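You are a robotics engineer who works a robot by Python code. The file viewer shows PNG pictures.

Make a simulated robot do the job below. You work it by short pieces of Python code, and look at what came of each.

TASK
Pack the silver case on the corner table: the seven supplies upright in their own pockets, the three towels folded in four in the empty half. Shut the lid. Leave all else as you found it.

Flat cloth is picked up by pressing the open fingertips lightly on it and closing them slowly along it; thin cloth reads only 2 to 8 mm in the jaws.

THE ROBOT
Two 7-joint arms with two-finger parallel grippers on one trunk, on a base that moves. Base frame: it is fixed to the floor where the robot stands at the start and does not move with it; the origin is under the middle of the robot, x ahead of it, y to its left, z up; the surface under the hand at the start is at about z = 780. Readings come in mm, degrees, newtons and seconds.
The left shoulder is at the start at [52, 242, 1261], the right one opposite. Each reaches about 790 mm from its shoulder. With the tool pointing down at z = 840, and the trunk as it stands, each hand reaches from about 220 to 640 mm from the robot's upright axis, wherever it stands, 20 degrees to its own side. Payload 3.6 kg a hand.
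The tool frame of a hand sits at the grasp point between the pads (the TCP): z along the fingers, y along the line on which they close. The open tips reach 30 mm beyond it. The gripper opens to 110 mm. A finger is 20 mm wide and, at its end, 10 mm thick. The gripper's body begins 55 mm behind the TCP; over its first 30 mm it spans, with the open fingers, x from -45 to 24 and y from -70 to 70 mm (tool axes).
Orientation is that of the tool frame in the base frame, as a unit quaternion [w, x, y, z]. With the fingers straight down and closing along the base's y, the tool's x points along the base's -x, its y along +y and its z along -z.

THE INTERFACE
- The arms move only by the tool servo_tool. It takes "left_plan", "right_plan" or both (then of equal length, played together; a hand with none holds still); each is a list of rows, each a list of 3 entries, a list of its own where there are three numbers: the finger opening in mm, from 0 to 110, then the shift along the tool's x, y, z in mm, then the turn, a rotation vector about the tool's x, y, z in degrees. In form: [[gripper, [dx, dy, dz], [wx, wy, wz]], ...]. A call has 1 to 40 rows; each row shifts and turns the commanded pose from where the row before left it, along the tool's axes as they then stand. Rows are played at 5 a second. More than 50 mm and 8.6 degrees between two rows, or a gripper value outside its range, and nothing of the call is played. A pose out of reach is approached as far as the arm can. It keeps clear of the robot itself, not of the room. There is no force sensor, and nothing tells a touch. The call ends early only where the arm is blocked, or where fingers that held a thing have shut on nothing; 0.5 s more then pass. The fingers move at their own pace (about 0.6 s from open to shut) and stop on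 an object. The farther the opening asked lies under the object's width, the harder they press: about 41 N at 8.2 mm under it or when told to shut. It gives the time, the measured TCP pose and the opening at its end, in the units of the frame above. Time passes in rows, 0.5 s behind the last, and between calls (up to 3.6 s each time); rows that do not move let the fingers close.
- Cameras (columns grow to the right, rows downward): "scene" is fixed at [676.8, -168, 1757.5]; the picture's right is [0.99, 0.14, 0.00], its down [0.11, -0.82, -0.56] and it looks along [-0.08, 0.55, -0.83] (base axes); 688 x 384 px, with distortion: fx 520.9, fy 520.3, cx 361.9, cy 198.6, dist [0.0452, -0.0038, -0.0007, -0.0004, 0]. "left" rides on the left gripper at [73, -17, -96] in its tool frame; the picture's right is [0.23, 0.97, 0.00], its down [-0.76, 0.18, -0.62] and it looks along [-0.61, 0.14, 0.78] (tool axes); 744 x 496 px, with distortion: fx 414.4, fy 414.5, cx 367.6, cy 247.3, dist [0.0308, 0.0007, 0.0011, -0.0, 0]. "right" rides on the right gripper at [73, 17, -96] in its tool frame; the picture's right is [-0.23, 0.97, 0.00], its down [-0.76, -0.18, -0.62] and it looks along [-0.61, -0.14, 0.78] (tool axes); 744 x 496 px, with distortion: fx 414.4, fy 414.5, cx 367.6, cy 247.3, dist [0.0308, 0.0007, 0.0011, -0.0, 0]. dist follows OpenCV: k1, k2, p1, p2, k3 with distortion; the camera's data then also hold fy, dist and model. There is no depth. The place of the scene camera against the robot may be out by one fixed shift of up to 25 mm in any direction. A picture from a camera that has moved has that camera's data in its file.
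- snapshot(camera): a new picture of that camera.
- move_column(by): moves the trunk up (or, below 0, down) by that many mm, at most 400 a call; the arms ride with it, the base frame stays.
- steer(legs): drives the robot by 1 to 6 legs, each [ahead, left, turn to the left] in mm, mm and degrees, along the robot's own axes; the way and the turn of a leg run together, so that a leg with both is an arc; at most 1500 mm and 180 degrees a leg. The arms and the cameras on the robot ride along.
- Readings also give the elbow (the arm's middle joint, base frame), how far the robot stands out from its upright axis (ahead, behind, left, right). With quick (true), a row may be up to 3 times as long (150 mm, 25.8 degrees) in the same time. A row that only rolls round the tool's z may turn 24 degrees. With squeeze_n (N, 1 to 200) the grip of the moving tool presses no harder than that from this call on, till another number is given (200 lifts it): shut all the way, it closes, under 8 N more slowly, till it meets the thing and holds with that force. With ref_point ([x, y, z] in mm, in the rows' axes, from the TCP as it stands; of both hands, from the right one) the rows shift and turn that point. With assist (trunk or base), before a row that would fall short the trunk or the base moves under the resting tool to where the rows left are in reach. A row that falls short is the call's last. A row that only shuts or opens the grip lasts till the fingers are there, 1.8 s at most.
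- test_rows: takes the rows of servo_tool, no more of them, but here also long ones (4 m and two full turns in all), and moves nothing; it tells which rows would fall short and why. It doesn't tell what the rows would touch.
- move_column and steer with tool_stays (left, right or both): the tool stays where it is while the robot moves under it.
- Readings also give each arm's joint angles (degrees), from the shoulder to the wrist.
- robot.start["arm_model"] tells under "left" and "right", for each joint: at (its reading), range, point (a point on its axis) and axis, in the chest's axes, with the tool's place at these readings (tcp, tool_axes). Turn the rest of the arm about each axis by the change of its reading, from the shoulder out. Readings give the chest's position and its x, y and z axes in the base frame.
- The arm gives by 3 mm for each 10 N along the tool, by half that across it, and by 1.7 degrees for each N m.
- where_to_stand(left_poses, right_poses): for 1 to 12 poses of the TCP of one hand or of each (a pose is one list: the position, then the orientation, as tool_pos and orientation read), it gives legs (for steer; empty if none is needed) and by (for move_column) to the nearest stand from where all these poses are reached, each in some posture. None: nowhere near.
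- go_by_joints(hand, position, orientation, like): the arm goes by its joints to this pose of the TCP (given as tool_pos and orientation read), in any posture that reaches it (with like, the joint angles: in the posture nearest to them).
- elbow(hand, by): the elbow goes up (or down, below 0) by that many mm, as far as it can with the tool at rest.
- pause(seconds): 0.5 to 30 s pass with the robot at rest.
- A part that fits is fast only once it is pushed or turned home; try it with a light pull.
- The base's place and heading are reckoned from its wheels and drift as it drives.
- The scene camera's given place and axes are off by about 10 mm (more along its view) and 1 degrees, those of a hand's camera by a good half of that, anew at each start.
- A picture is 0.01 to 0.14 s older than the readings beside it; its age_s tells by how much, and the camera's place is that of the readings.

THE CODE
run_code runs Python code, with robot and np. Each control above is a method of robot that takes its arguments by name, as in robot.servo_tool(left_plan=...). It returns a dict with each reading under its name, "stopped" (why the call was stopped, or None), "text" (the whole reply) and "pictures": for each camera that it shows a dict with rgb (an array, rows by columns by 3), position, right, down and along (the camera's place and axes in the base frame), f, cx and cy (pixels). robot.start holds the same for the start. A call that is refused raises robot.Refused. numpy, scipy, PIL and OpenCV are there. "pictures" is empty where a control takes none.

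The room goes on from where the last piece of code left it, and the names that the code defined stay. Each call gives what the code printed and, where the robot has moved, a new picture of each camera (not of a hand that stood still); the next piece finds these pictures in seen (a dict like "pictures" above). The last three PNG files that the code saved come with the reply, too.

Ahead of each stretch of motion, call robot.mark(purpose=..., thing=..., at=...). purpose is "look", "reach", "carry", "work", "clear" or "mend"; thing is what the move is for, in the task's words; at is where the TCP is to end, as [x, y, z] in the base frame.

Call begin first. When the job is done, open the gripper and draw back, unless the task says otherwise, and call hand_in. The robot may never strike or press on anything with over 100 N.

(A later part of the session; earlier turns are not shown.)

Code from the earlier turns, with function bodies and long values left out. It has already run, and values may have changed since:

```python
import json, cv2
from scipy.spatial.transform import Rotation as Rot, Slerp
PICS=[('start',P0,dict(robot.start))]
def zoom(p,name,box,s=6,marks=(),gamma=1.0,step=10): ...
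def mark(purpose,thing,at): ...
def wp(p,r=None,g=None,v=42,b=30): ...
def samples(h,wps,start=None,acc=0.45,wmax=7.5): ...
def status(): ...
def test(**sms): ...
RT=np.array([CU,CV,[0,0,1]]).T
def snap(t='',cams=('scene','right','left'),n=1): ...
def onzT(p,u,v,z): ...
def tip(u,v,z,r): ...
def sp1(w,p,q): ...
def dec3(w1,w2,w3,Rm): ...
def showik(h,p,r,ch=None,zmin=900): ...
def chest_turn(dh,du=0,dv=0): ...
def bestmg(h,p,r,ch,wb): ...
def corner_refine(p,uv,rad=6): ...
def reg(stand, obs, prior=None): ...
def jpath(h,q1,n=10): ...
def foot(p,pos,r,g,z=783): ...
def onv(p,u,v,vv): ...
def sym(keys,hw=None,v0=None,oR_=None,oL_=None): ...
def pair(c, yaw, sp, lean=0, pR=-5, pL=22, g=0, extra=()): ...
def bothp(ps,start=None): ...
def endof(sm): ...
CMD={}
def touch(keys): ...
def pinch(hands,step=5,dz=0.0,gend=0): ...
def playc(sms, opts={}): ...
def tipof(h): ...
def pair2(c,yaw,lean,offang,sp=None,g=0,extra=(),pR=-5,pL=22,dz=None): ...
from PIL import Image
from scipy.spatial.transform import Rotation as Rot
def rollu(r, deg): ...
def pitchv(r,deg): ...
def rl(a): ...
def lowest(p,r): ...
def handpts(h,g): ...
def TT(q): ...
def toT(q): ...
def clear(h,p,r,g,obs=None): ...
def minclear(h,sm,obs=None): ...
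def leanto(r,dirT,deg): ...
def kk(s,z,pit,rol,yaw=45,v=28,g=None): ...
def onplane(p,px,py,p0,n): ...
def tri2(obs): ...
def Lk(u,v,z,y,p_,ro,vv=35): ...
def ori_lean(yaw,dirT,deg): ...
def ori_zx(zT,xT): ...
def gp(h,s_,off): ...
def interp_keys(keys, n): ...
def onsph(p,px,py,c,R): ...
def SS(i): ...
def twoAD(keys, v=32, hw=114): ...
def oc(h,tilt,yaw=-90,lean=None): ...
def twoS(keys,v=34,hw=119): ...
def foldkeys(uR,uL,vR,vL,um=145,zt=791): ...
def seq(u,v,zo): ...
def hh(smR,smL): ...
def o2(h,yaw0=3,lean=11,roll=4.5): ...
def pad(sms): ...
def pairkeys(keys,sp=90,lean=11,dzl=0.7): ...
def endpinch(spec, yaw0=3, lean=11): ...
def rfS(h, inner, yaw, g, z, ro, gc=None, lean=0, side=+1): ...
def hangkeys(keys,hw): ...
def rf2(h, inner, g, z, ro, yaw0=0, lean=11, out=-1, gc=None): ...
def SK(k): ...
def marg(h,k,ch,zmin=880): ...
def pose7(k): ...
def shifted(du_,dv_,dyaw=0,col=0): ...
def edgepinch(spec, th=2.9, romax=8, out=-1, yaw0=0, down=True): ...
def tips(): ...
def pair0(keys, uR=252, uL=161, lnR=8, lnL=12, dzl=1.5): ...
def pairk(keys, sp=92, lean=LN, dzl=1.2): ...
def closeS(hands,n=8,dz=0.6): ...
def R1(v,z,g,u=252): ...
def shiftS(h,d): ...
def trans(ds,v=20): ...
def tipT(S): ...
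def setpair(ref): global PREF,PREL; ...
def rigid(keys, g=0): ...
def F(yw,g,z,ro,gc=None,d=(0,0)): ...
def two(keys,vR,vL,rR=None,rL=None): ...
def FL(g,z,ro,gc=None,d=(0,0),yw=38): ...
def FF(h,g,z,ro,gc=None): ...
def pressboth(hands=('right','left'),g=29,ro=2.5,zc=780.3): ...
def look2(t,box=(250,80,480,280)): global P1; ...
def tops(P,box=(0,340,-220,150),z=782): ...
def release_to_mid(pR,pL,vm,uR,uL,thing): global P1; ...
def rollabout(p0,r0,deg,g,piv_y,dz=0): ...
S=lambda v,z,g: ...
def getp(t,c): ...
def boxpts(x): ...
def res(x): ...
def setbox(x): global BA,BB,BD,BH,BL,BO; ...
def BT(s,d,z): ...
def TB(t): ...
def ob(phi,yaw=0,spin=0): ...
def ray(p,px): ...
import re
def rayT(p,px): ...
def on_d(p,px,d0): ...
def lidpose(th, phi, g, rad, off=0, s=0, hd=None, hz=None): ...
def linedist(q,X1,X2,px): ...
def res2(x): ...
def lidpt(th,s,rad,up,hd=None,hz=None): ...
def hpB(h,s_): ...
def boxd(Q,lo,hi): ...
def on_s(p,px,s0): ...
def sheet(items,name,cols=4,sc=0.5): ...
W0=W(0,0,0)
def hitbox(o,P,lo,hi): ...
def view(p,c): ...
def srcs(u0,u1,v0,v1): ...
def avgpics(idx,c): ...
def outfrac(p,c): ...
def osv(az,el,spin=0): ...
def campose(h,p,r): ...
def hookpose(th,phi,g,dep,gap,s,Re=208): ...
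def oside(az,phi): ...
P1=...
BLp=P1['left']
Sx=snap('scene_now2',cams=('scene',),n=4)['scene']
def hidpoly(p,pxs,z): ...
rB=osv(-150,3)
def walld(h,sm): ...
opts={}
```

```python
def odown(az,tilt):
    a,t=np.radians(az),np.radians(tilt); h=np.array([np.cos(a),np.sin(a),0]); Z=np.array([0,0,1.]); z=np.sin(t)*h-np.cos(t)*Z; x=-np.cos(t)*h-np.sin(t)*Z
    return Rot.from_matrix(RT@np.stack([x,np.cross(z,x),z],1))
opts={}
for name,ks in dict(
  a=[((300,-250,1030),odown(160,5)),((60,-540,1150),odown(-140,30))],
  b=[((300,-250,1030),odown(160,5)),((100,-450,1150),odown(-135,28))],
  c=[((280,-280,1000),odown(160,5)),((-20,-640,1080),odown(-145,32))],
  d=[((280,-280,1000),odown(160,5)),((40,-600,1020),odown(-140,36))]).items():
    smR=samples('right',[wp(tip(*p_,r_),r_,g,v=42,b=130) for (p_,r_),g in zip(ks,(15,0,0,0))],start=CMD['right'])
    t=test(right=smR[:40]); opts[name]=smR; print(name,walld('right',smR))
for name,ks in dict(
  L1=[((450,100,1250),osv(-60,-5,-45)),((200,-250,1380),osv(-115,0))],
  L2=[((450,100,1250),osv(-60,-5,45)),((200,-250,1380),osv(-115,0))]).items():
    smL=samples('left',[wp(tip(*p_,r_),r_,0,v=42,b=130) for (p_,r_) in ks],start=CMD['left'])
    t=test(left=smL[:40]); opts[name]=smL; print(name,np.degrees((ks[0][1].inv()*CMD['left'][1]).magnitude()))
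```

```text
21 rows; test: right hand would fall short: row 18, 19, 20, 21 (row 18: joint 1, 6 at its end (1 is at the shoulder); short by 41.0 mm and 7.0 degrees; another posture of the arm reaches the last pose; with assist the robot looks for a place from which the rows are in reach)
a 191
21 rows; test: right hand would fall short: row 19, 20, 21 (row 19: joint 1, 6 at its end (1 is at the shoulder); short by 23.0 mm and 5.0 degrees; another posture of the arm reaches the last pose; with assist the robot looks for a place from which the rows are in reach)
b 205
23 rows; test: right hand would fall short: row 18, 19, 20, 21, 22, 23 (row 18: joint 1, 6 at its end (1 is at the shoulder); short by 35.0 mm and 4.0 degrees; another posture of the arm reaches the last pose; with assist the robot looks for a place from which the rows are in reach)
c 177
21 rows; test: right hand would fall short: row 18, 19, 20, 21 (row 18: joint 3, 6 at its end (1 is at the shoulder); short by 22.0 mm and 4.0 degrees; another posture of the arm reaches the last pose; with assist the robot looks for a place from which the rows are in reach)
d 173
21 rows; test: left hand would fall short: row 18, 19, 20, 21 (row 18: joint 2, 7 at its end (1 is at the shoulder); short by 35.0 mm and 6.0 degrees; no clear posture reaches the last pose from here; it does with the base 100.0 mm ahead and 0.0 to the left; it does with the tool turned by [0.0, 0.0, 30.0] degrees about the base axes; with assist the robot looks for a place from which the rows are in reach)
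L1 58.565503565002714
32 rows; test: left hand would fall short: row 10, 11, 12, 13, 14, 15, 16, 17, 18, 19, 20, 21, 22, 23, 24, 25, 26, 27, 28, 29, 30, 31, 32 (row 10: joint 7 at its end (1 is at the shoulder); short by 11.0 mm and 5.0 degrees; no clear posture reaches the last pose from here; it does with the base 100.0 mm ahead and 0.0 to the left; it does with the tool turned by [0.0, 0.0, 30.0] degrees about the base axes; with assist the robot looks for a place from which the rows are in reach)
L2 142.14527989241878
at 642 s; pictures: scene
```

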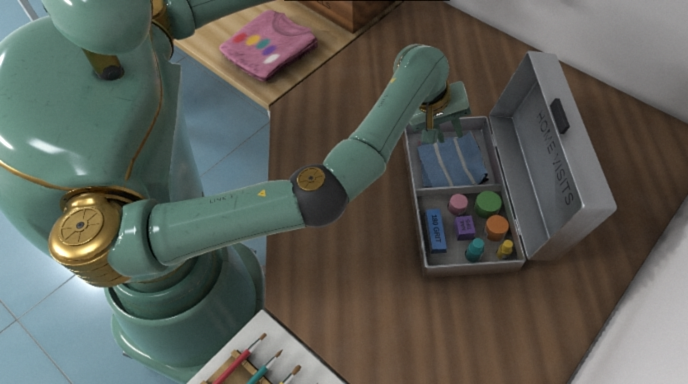

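```python
print(robot.start['arm_model']['right']['range'])
import io,contextlib
def qtest(**sm):
    with contextlib.redirect_stdout(io.StringIO()): t=test(**sm)['text']
    return 'every row' in t,t
good=[]
for (u,v,z) in((60,-540,1000),(-60,-680,1000),(-150,-760,1040),(100,-560,1080),(-120,-800,1100)):
    for az,tl in((-135,24),(-125,32),(-150,20),(-115,40)):
        rr=odown(az,tl); r1=Slerp([0,1],Rot.concatenate([CMD['right'][1],odown(az,0)]))(0.5)
        smR=samples('right',[wp(tip(300,-300,990,r1),r1,15,v=42,b=150),wp(tip(u,v,z,rr),rr,0,v=42)],start=CMD['right'])
        ok,t=qtest(right=smR[:40]); print((u,v,z,az,tl),len(smR),'OK' if ok else re.search(r'\(row [^;]*',t).group(0),walld('right',smR))
        if ok: good.append(((u,v,z,az,tl),smR))
```

```text
[[-66.0, 170.0], [-23.0, 147.0], [-147.0, 147.0], [2.0, 144.0], [-164.0, 164.0], [-164.0, 164.0], [-172.0, 172.0]]
(60, -540, 1000, -135, 24) 22 (row 20: joint 1, 6 at its end (1 is at the shoulder) 175
(60, -540, 1000, -125, 32) 23 (row 21: joint 1, 3 at its end (1 is at the shoulder) 179
(60, -540, 1000, -150, 20) 19 (row 17: joint 1, 6 at its end (1 is at the shoulder) 168
(60, -540, 1000, -115, 40) 25 (row 23: joint 1, 3, 6 at its end (1 is at the shoulder) 184
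(-60, -680, 1000, -135, 24) 24 (row 18: joint 1, 6 at its end (1 is at the shoulder) 168
(-60, -680, 1000, -125, 32) 24 (row 18: joint 1, 6 at its end (1 is at the shoulder) 172
(-60, -680, 1000, -150, 20) 23 (row 17: joint 6 at its end (1 is at the shoulder) 162
(-60, -680, 1000, -115, 40) 25 (row 19: joint 1, 6 at its end (1 is at the shoulder) 177
(-150, -760, 1040, -135, 24) 26 (row 17: joint 1, 6 at its end (1 is at the shoulder) 170
(-150, -760, 1040, -125, 32) 27 (row 18: joint 1, 6 at its end (1 is at the shoulder) 172
(-150, -760, 1040, -150, 20) 25 OK 164
(-150, -760, 1040, -115, 40) 28 (row 19: joint 1, 6 at its end (1 is at the shoulder) 177
(100, -560, 1080, -135, 24) 22 (row 20: joint 1, 6 at its end (1 is at the shoulder) 159
(100, -560, 1080, -125, 32) 23 (row 21: joint 1, 6 at its end (1 is at the shoulder) 166
(100, -560, 1080, -150, 20) 19 (row 17: joint 1, 6 at its end (1 is at the shoulder) 148
(100, -560, 1080, -115, 40) 25 (row 22: joint 1, 3 at its end (1 is at the shoulder) 173
(-120, -800, 1100, -135, 24) 27 (row 18: joint 1, 6 at its end (1 is at the shoulder) 153
(-120, -800, 1100, -125, 32) 27 (row 18: joint 1, 6 at its end (1 is at the shoulder) 159
(-120, -800, 1100, -150, 20) 26 (row 17: joint 1, 6 at its end (1 is at the shoulder) 139
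(-120, -800, 1100, -115, 40) 28 (row 19: joint 1, 6 at its end (1 is at the shoulder) 166
at 642 s; pictures: scene
```

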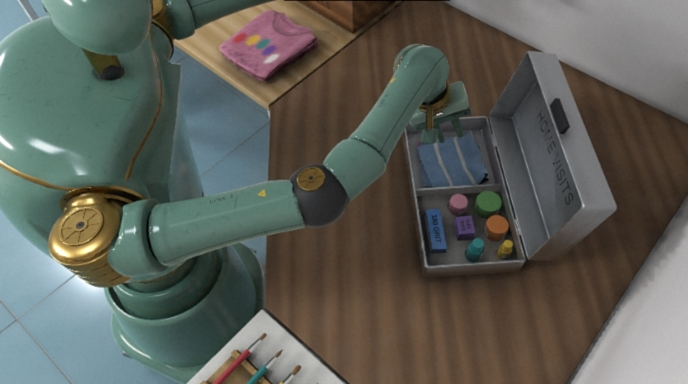

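```python
best=None
for (u,v,z,az,el) in((190,-170,1380,-112,5),(200,-150,1360,-108,5),(230,-160,1360,-104,5),(250,-140,1340,-100,5)):
    rr=osv(az,el); r1=Slerp([0,1],Rot.concatenate([CMD['left'][1],rr]))(0.45)
    smL=samples('left',[wp(tip(440,130,1260,r1),r1,0,v=42,b=150),wp(tip(u,v,z,rr),rr,0,v=42)],start=CMD['left'])
    ok,t=qtest(left=smL); print((u,v,z,az),len(smL),'OK' if ok else re.search(r'\(row [^;]*',t).group(0),minclear('left',smL)['lid'],min(hh([CMD['right']],smL)))
    if ok and best is None: best=smL
if best:
    mark('look','third towel',best[-1][0]); playc({'left':best}); status(); P1=snap('survey_R',cams=('left',),n=4); zoom(P1['left'],'/tmp/a.png',(0,0,744,420),s=2,step=50)
```

```text
(190, -170, 1380, -112) 19 (row 18: joint 2, 7 at its end (1 is at the shoulder) (159, 2) 62
(200, -150, 1360, -108) 19 OK (160, 3) 56
(230, -160, 1360, -104) 18 (row 17: joint 2, 7 at its end (1 is at the shoulder) (159, 2) 62
(250, -140, 1340, -100) 18 (row 17: joint 2, 7 at its end (1 is at the shoulder) (160, 2) 59
left 19 rows; err [-1.3  0.2 -2.1] 0.25 open 0.0
right [389.    3.6 968. ] yaw/pitch/roll [ 90.1   5.3 -22.2] open 26.1 q [ 110.   -0.  -90.   55. -129.   92.  120.] elb [ 137. -240. 1123.]
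left [ 208.  -121.4 1355.3] yaw/pitch/roll [ 72.  -94.9   0.2] open 0.0 q [ 100.  -23.    5.   66.  122. -110. -173.] elb [ 105.   91. 1101.]
chest [-198.4  -40.3 1096. ] t 645.9
at 646 s; pictures: scene, left, a.png
```

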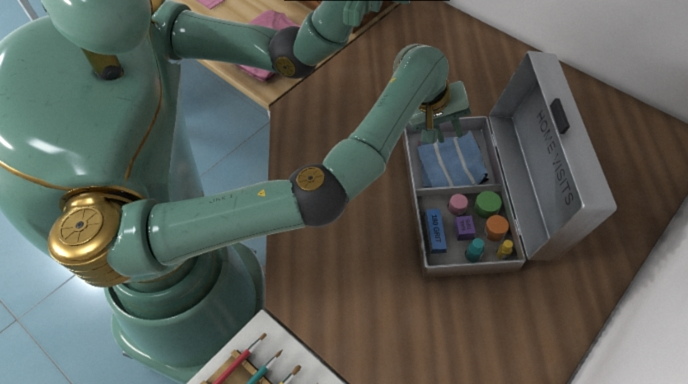

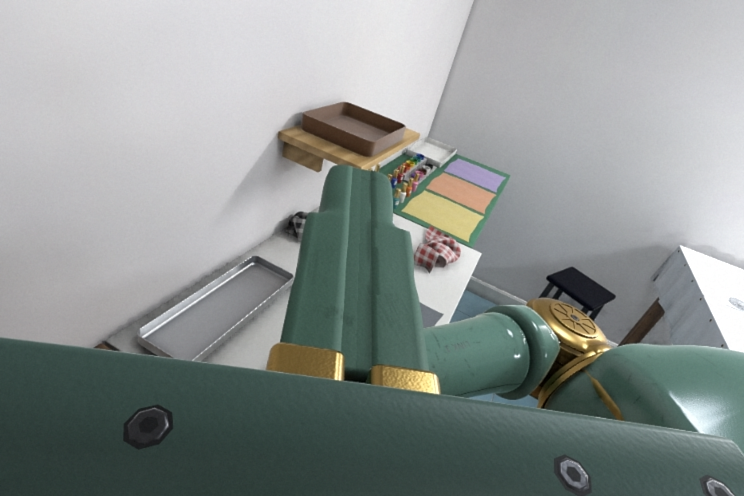

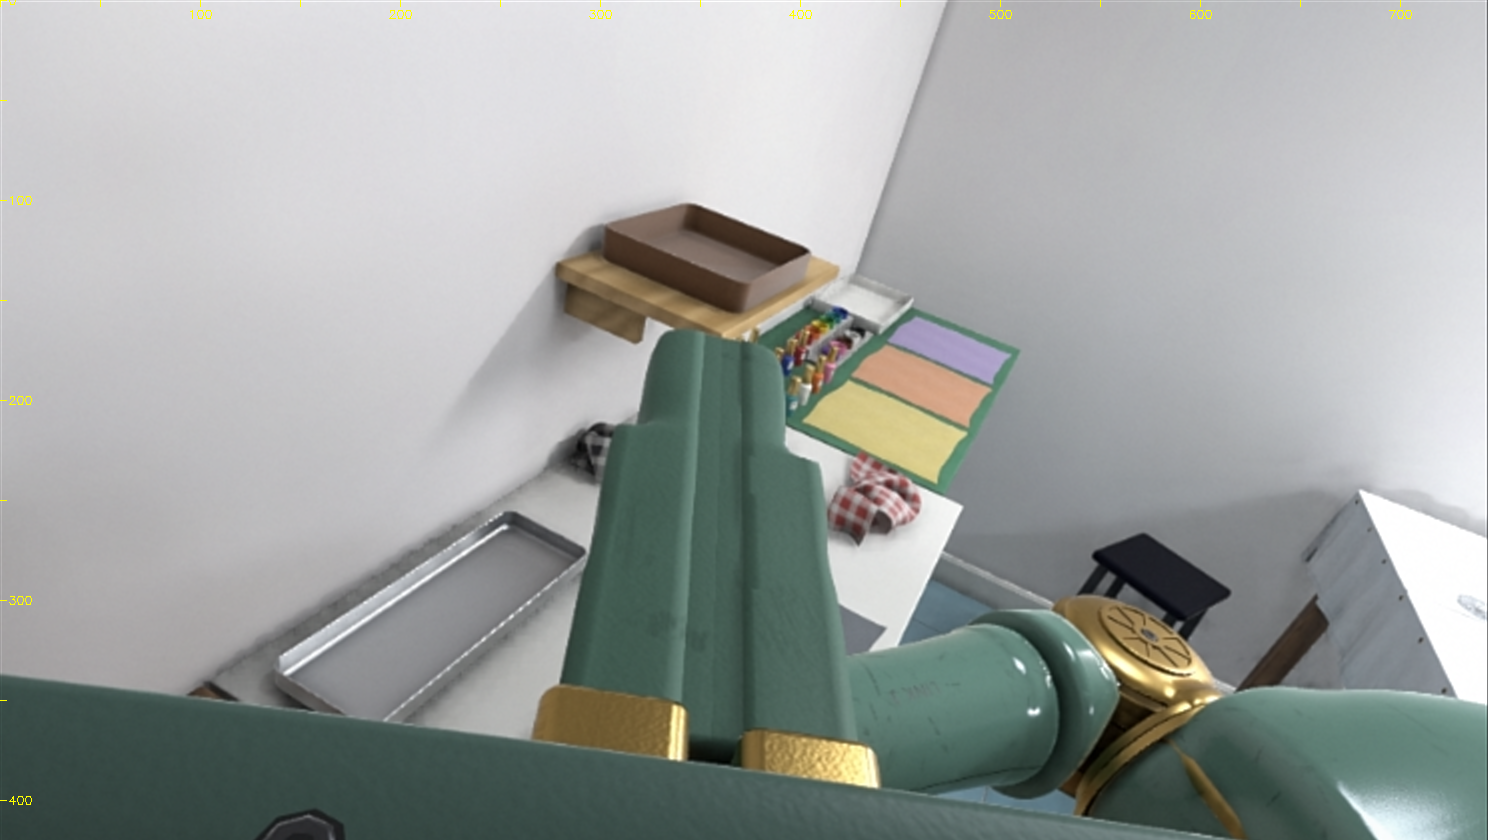

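```python
SR=P1['left']
print('shelf',[np.round(onzT(SR,*px,1060)).tolist() for px in((279,132),(362,168),(419,133))],'table corner',np.round(onzT(SR,680,246,760)),'stool',np.round(onzT(SR,580,285,450)))
SLp=getp('survey_L','left'); print('table left corner',np.round(onzT(SLp,43,33,760)))
zoom(SR,'/tmp/a.png',(640,230,744,360),s=7)
base=[((390,130,1290),osv(-35,0,-30)),((170,560,1230),osv(65,-5,-25)),((-230,760,1220),osv(125,0,-10))]
res_={}
for name,fin in dict(a=[((-620,640,1200),osv(178,3))],b=[((-680,520,1150),osv(192,3))],c=[((-600,680,1220),osv(165,0,-70))],d=[((-600,680,1220),osv(165,0,70))],e=[((-700,480,1050),osv(195,5))]).items():
    ks=base+fin
    smL=samples('left',[wp(tip(*p_,r_),r_,0,v=45,b=160) for (p_,r_) in ks],start=CMD['left'])
    ok,t=qtest(left=smL[1::2]+[smL[-1]]); print(name,len(smL),'OK' if ok else re.search(r'\(row [^;]*',t).group(0), np.round(RT.T@smL[-1][1].apply([-1,0,0]),1)); res_[name]=smL
```

```text
shelf [[50.0, -1032.0, 1060.0], [-112.0, -861.0, 1060.0], [-408.0, -1171.0, 1060.0]] table corner [-1756. -1007.   760.] stool [-1476. -1118.   450.]
table left corner [-2252.   488.   760.]
a 44 OK [-0.1  0.  -1. ]
b 46 OK [-0.1 -0.  -1. ]
c 45 OK [ 0.2  0.9 -0.3]
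d 47 OK [-0.2 -0.9 -0.3]
e 47 OK [-0.1 -0.  -1. ]
at 646 s; pictures: scene, a.png
```

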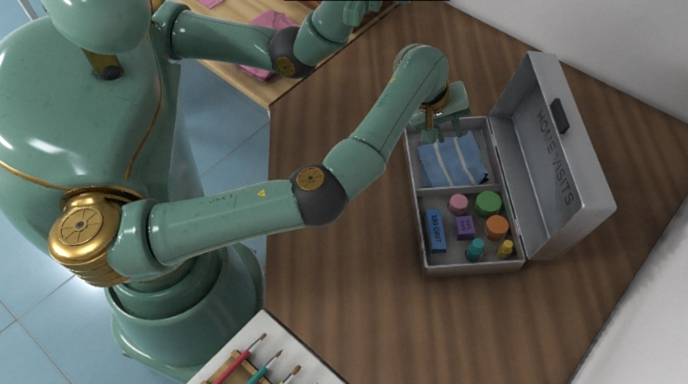

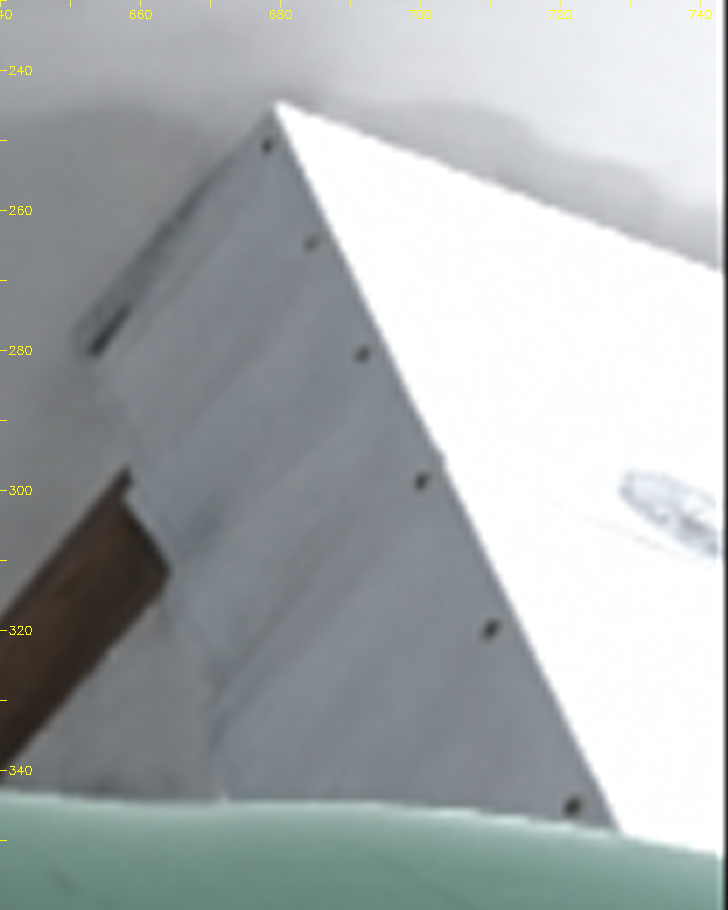

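```python
ks=[((370,110,1290),osv(-40,0,-35)),((200,500,1250),oside(45,0)),((-40,660,1270),oside(100,-8))]
smL=samples('left',[wp(tip(*p_,r_),r_,0,v=45,b=180) for (p_,r_) in ks],start=CMD['left'])
ok,t=qtest(left=smL); tl=min(round(boxd(hpB('left',s_),(-85,130,1150),(900,270,1800))) for s_ in smL); print(len(smL),ok,t[:200],tl,min(hh([CMD['right']],smL)))
if ok and tl>60:
    mark('look','third towel',smL[-1][0]); playc({'left':smL}); status(); P1=snap('survey_wall',cams=('left',),n=2)
```

```text
33 True every row is in reach 181 82
left 33 rows; err [ 0.1 -0.5 -0. ] 0.24 open 0.0
right [389.    3.8 967.9] yaw/pitch/roll [ 90.1   5.3 -22.2] open 26.1 q [ 110.   -0.  -90.   55. -129.   92.  120.] elb [ 137. -240. 1123.]
left [ -34.7  630.2 1265.8] yaw/pitch/roll [-169.1 -179.2   81.8] open 0.0 q [ 62.  38.  34. 123. -20. -95. -65.] elb [ -2. 412. 951.]
chest [-198.2  -40.  1095.5] t 653.0
at 653 s; pictures: scene, left
```

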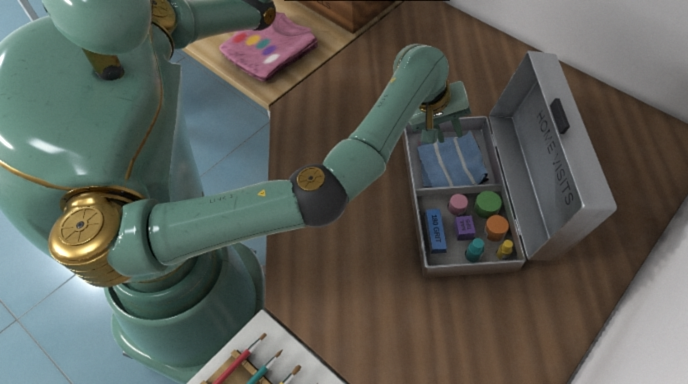

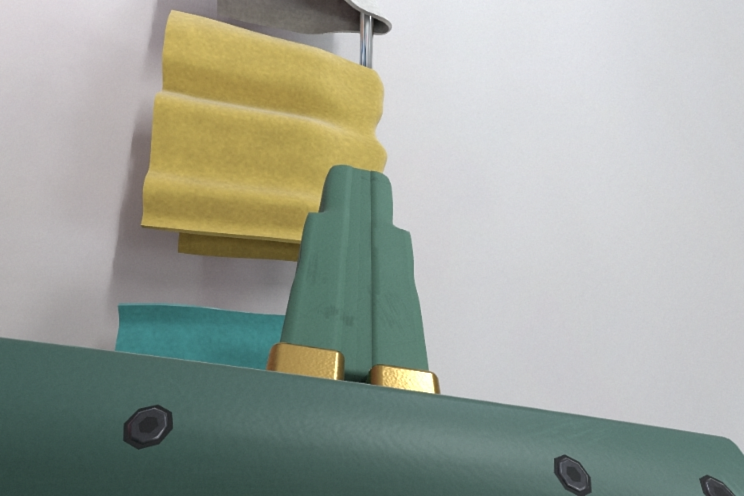

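```python
best=None
for fin in (((-680,520,1180),osv(192,3)),((-620,640,1220),osv(180,3,25)),((-600,680,1220),osv(165,0,70))):
    r1=Slerp([0,1],Rot.concatenate([CMD['left'][1],fin[1]]))(0.45)
    ks=[((-360,720,1240),r1),fin]
    smL=samples('left',[wp(tip(*p_,r_),r_,0,v=45,b=180) for (p_,r_) in ks],start=CMD['left'])
    ok,t=qtest(left=smL); print(fin[0],len(smL),ok,t[:160])
    if ok and best is None: best=smL
if best:
    mark('look','third towel',best[-1][0]); playc({'left':best}); status(); P1=snap('survey_back',cams=('left',),n=4); zoom(P1['left'],'/tmp/a.png',(0,0,744,420),s=2,step=50)
```

```text
(-680, 520, 1180) 20 True every row is in reach
(-620, 640, 1220) 21 True every row is in reach
(-600, 680, 1220) 25 True every row is in reach
left 20 rows; err [-0.2 -1.1 -0.2] 0.3 open 0.0
right [388.7   4.  968. ] yaw/pitch/roll [ 90.1   5.2 -22.1] open 26.1 q [ 110.   -0.  -90.   55. -129.   92.  120.] elb [ 137. -240. 1123.]
left [-650.9  525.1 1178.2] yaw/pitch/roll [ 12.  -92.8   0.3] open 0.0 q [  24.   78.  141.   91. -105.  -35. -138.] elb [-212.  510. 1040.]
chest [-198.7  -39.9 1096.2] t 657.3
at 657 s; pictures: scene, left, a.png
```

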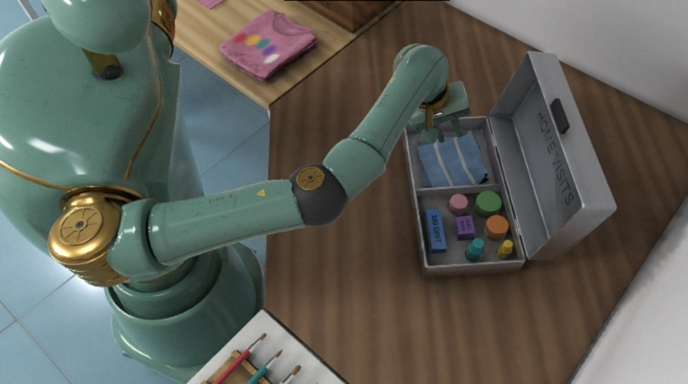

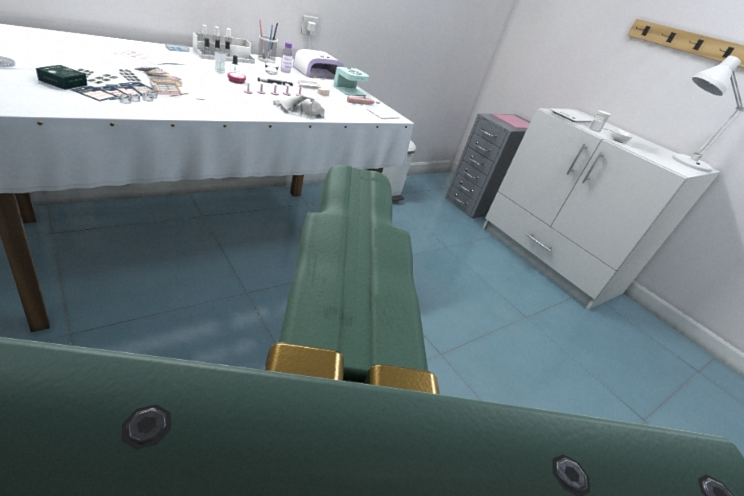

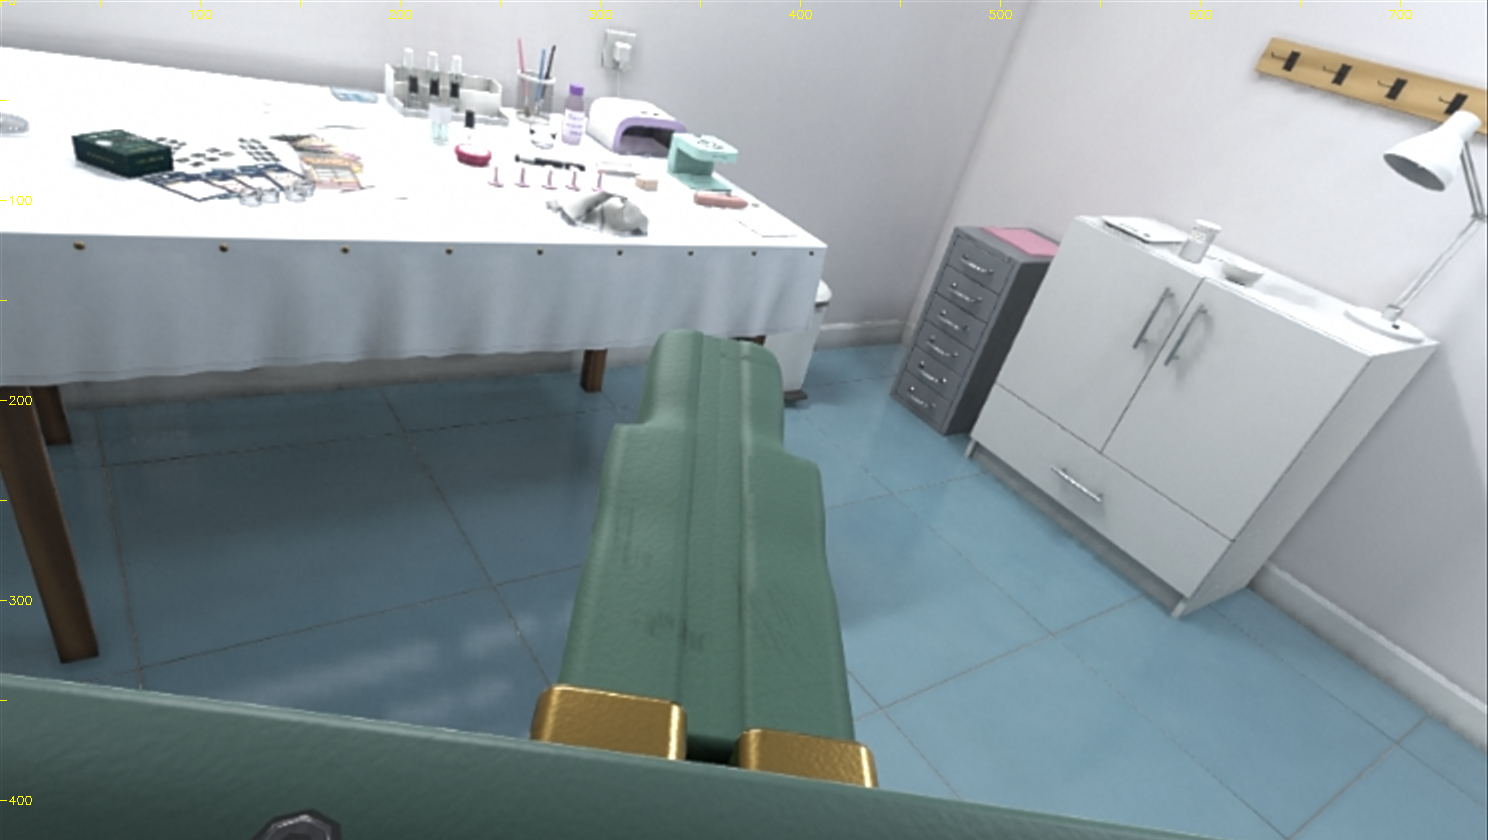

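```python
SB=snap('survey_back2',cams=('left',),n=10)['left']
zoom(SB,'/tmp/a.png',(255,75,375,130),s=12,gamma=1.6)
zoom(SB,'/tmp/b.png',(0,10,260,120),s=5.6,gamma=1.6)
for px in((274,103),(325,112),(300,117),(412,123),(0,116)): print(px,np.round(onzT(SB,*px,760)))
```

```text
(274, 103) [-1953.    28.   760.]
(325, 112) [-2021.   194.   760.]
(300, 117) [-1897.   142.   760.]
(412, 123) [-2200.   501.   760.]
(0, 116) [-1336.  -361.   760.]
at 657 s; pictures: a.png, b.png
```

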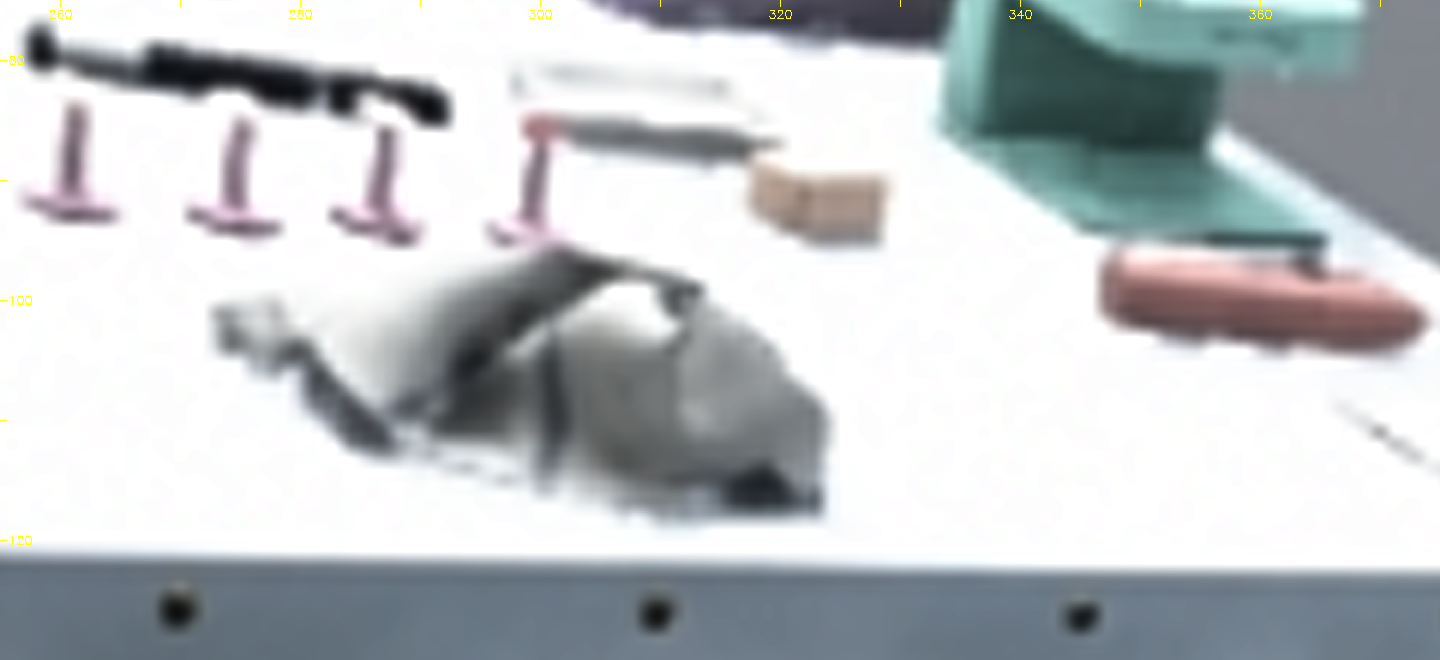

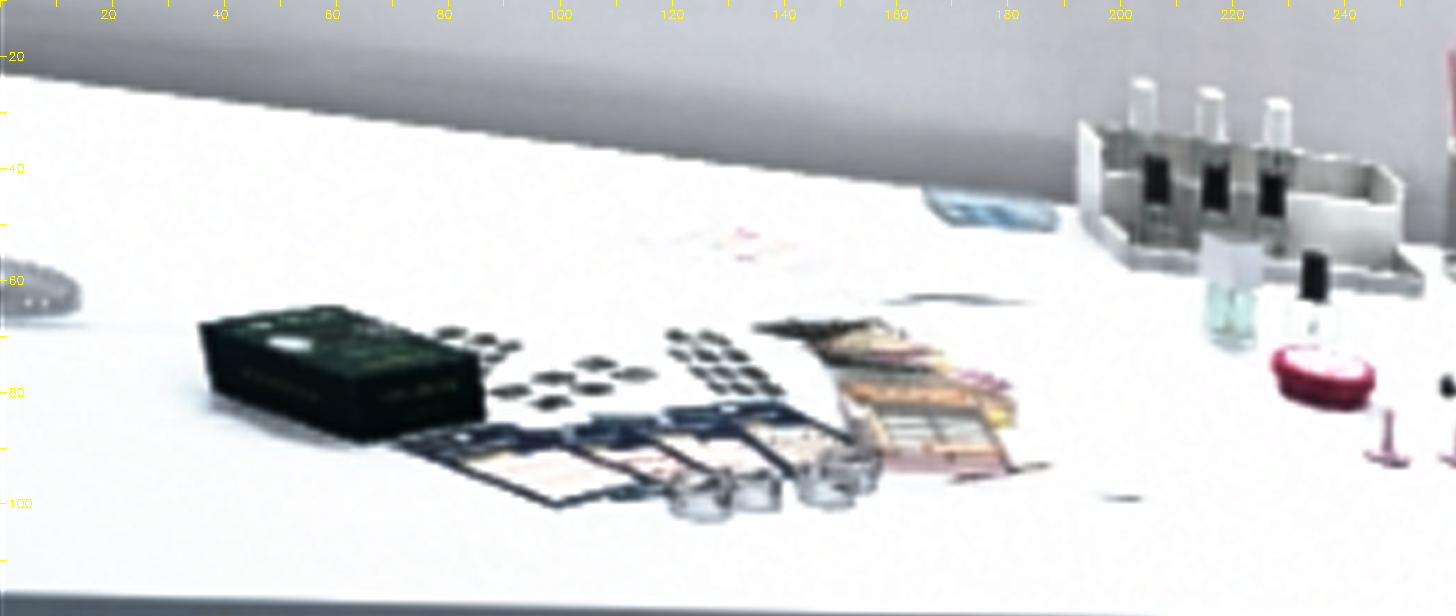

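```python
best=None
for fin in (((-590,400,850),odown(15,24)),((-560,430,870),odown(15,22)),((-500,420,880),odown(10,22)),((-520,450,900),odown(20,20))):
    r1=Slerp([0,1],Rot.concatenate([CMD['left'][1],fin[1]]))(0.5)
    ks=[((-690,480,960),r1),fin]
    smL=samples('left',[wp(tip(*p_,r_),r_,0,v=45,b=180) for (p_,r_) in ks],start=CMD['left'])
    ok,t=qtest(left=smL); print(fin[0],len(smL),ok,t[:260])
    if ok and best is None: best=smL
```

```text
(-590, 400, 850) 18 True every row is in reach
(-560, 430, 870) 18 True every row is in reach
(-500, 420, 880) 18 True every row is in reach
(-520, 450, 900) 18 True every row is in reach
at 657 s; pictures: scene
```

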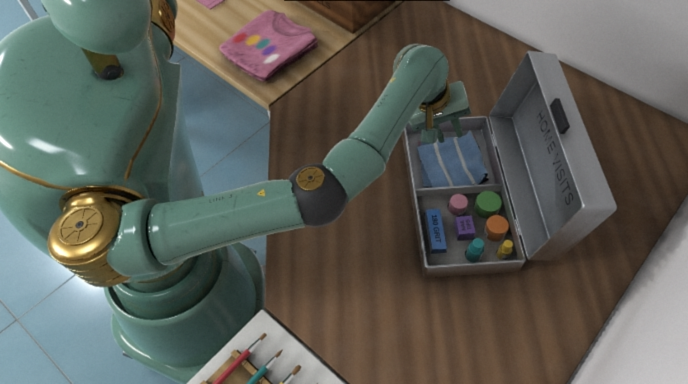

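```python
fin=((-590,400,850),odown(15,30)); r1=Slerp([0,1],Rot.concatenate([CMD['left'][1],fin[1]]))(0.5)
smL=samples('left',[wp(tip(-690,480,960,r1),r1,0,v=45,b=180),wp(tip(*fin[0],fin[1]),fin[1],0,v=45)],start=CMD['left'])
ok,t=qtest(left=smL); print(ok)
if not ok: smL=best
mark('look','third towel',smL[-1][0]); playc({'left':smL}); status(); P1=snap('survey_under',cams=('left',),n=4)
Image.fromarray(cv2.resize(P1['left']['rgb'][::-1,::-1][76:],None,fx=2,fy=2,interpolation=cv2.INTER_CUBIC)).save('/tmp/a.png')
```

```text
True
left 19 rows; err [-0.5 -1.  -0.4] 0.31 open 0.0
right [388.7   4.  968.1] yaw/pitch/roll [ 90.1   5.2 -22.1] open 26.1 q [ 110.   -0.  -90.   55. -129.   92.  120.] elb [ 137. -240. 1123.]
left [-605.   395.1  875.6] yaw/pitch/roll [15.  29.9  0.3] open 0.0 q [  92.  133.  124.   64.  -64. -126. -134.] elb [-423.  406. 1124.]
chest [-198.5  -40.  1095.7] t 661.6
at 662 s; pictures: scene, left, a.png
```

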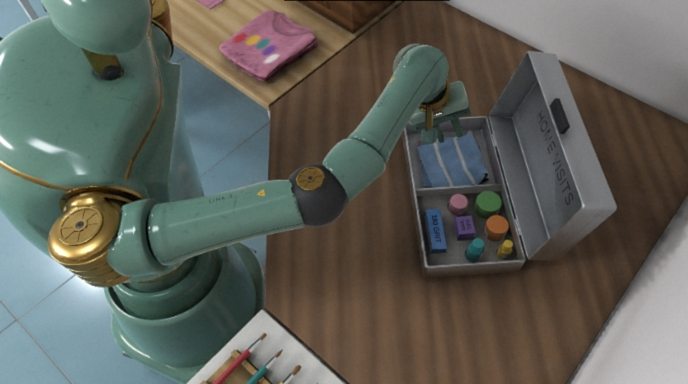

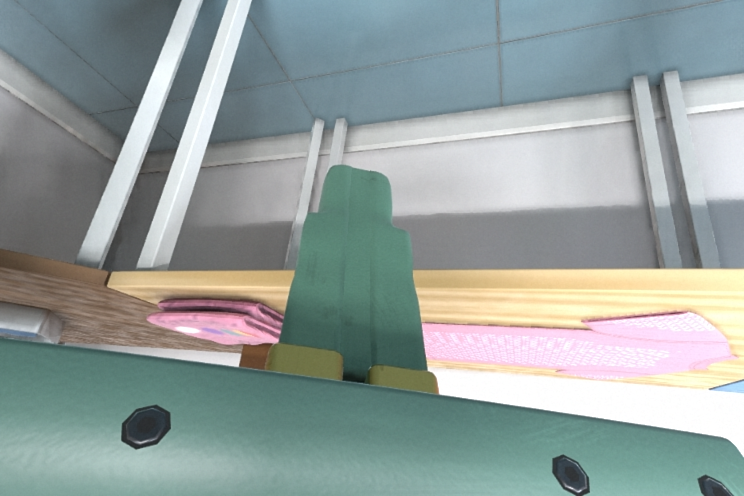

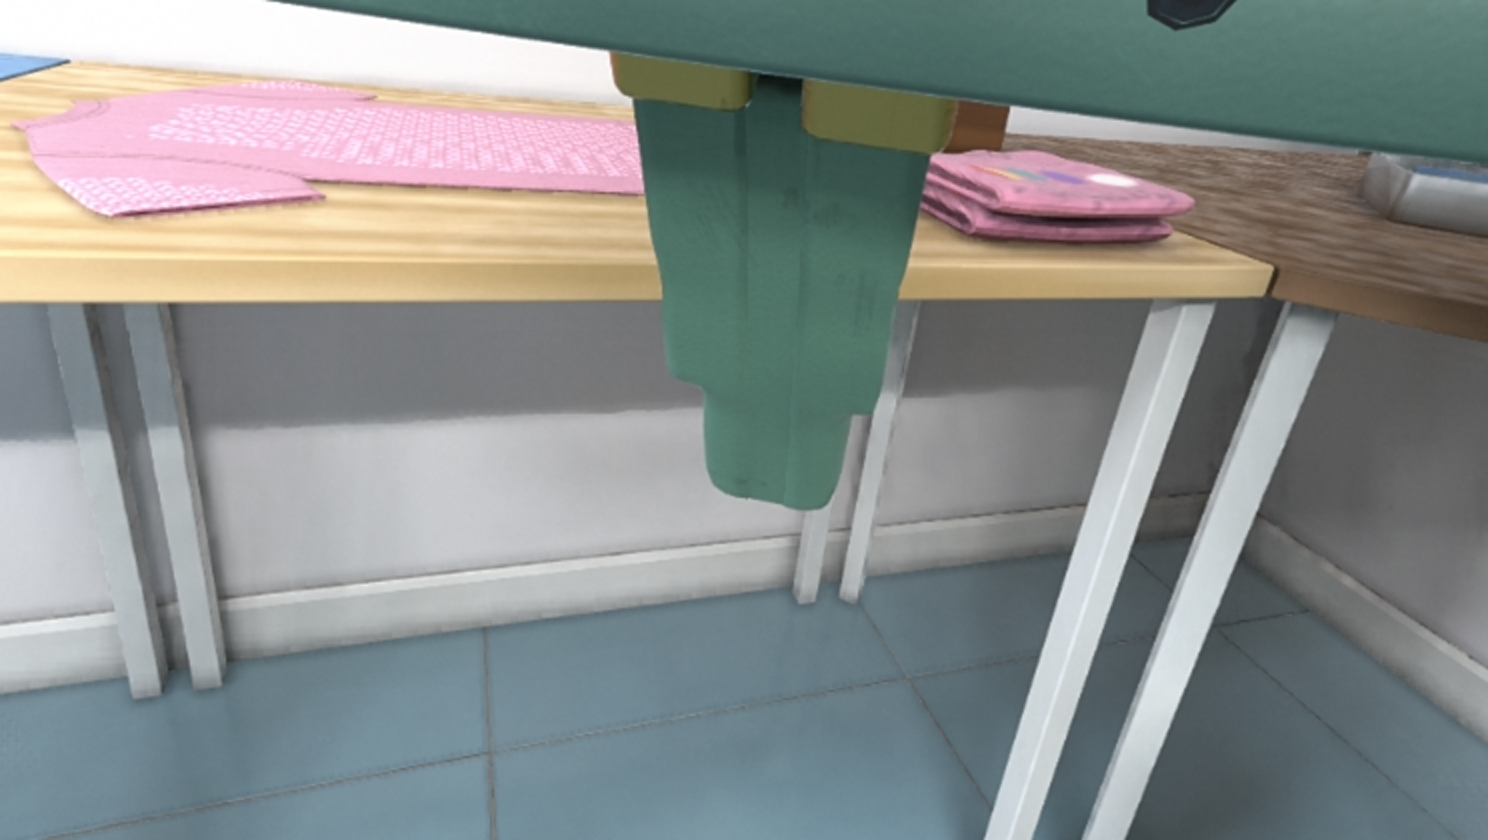

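```python
S0=PICS[0][1]['scene']
zoom(S0,'/tmp/a.png',(250,0,480,180),s=6.5,gamma=0.8,step=20)
zoom(PICS[1][1]['left'],'/tmp/b.png',(0,0,400,400),s=3,gamma=0.9,step=50)
zoom(S0,'/tmp/c.png',(0,0,688,384),s=2.2,gamma=0.8,step=50);
```

```text
at 662 s; pictures: a.png, b.png, c.png
```

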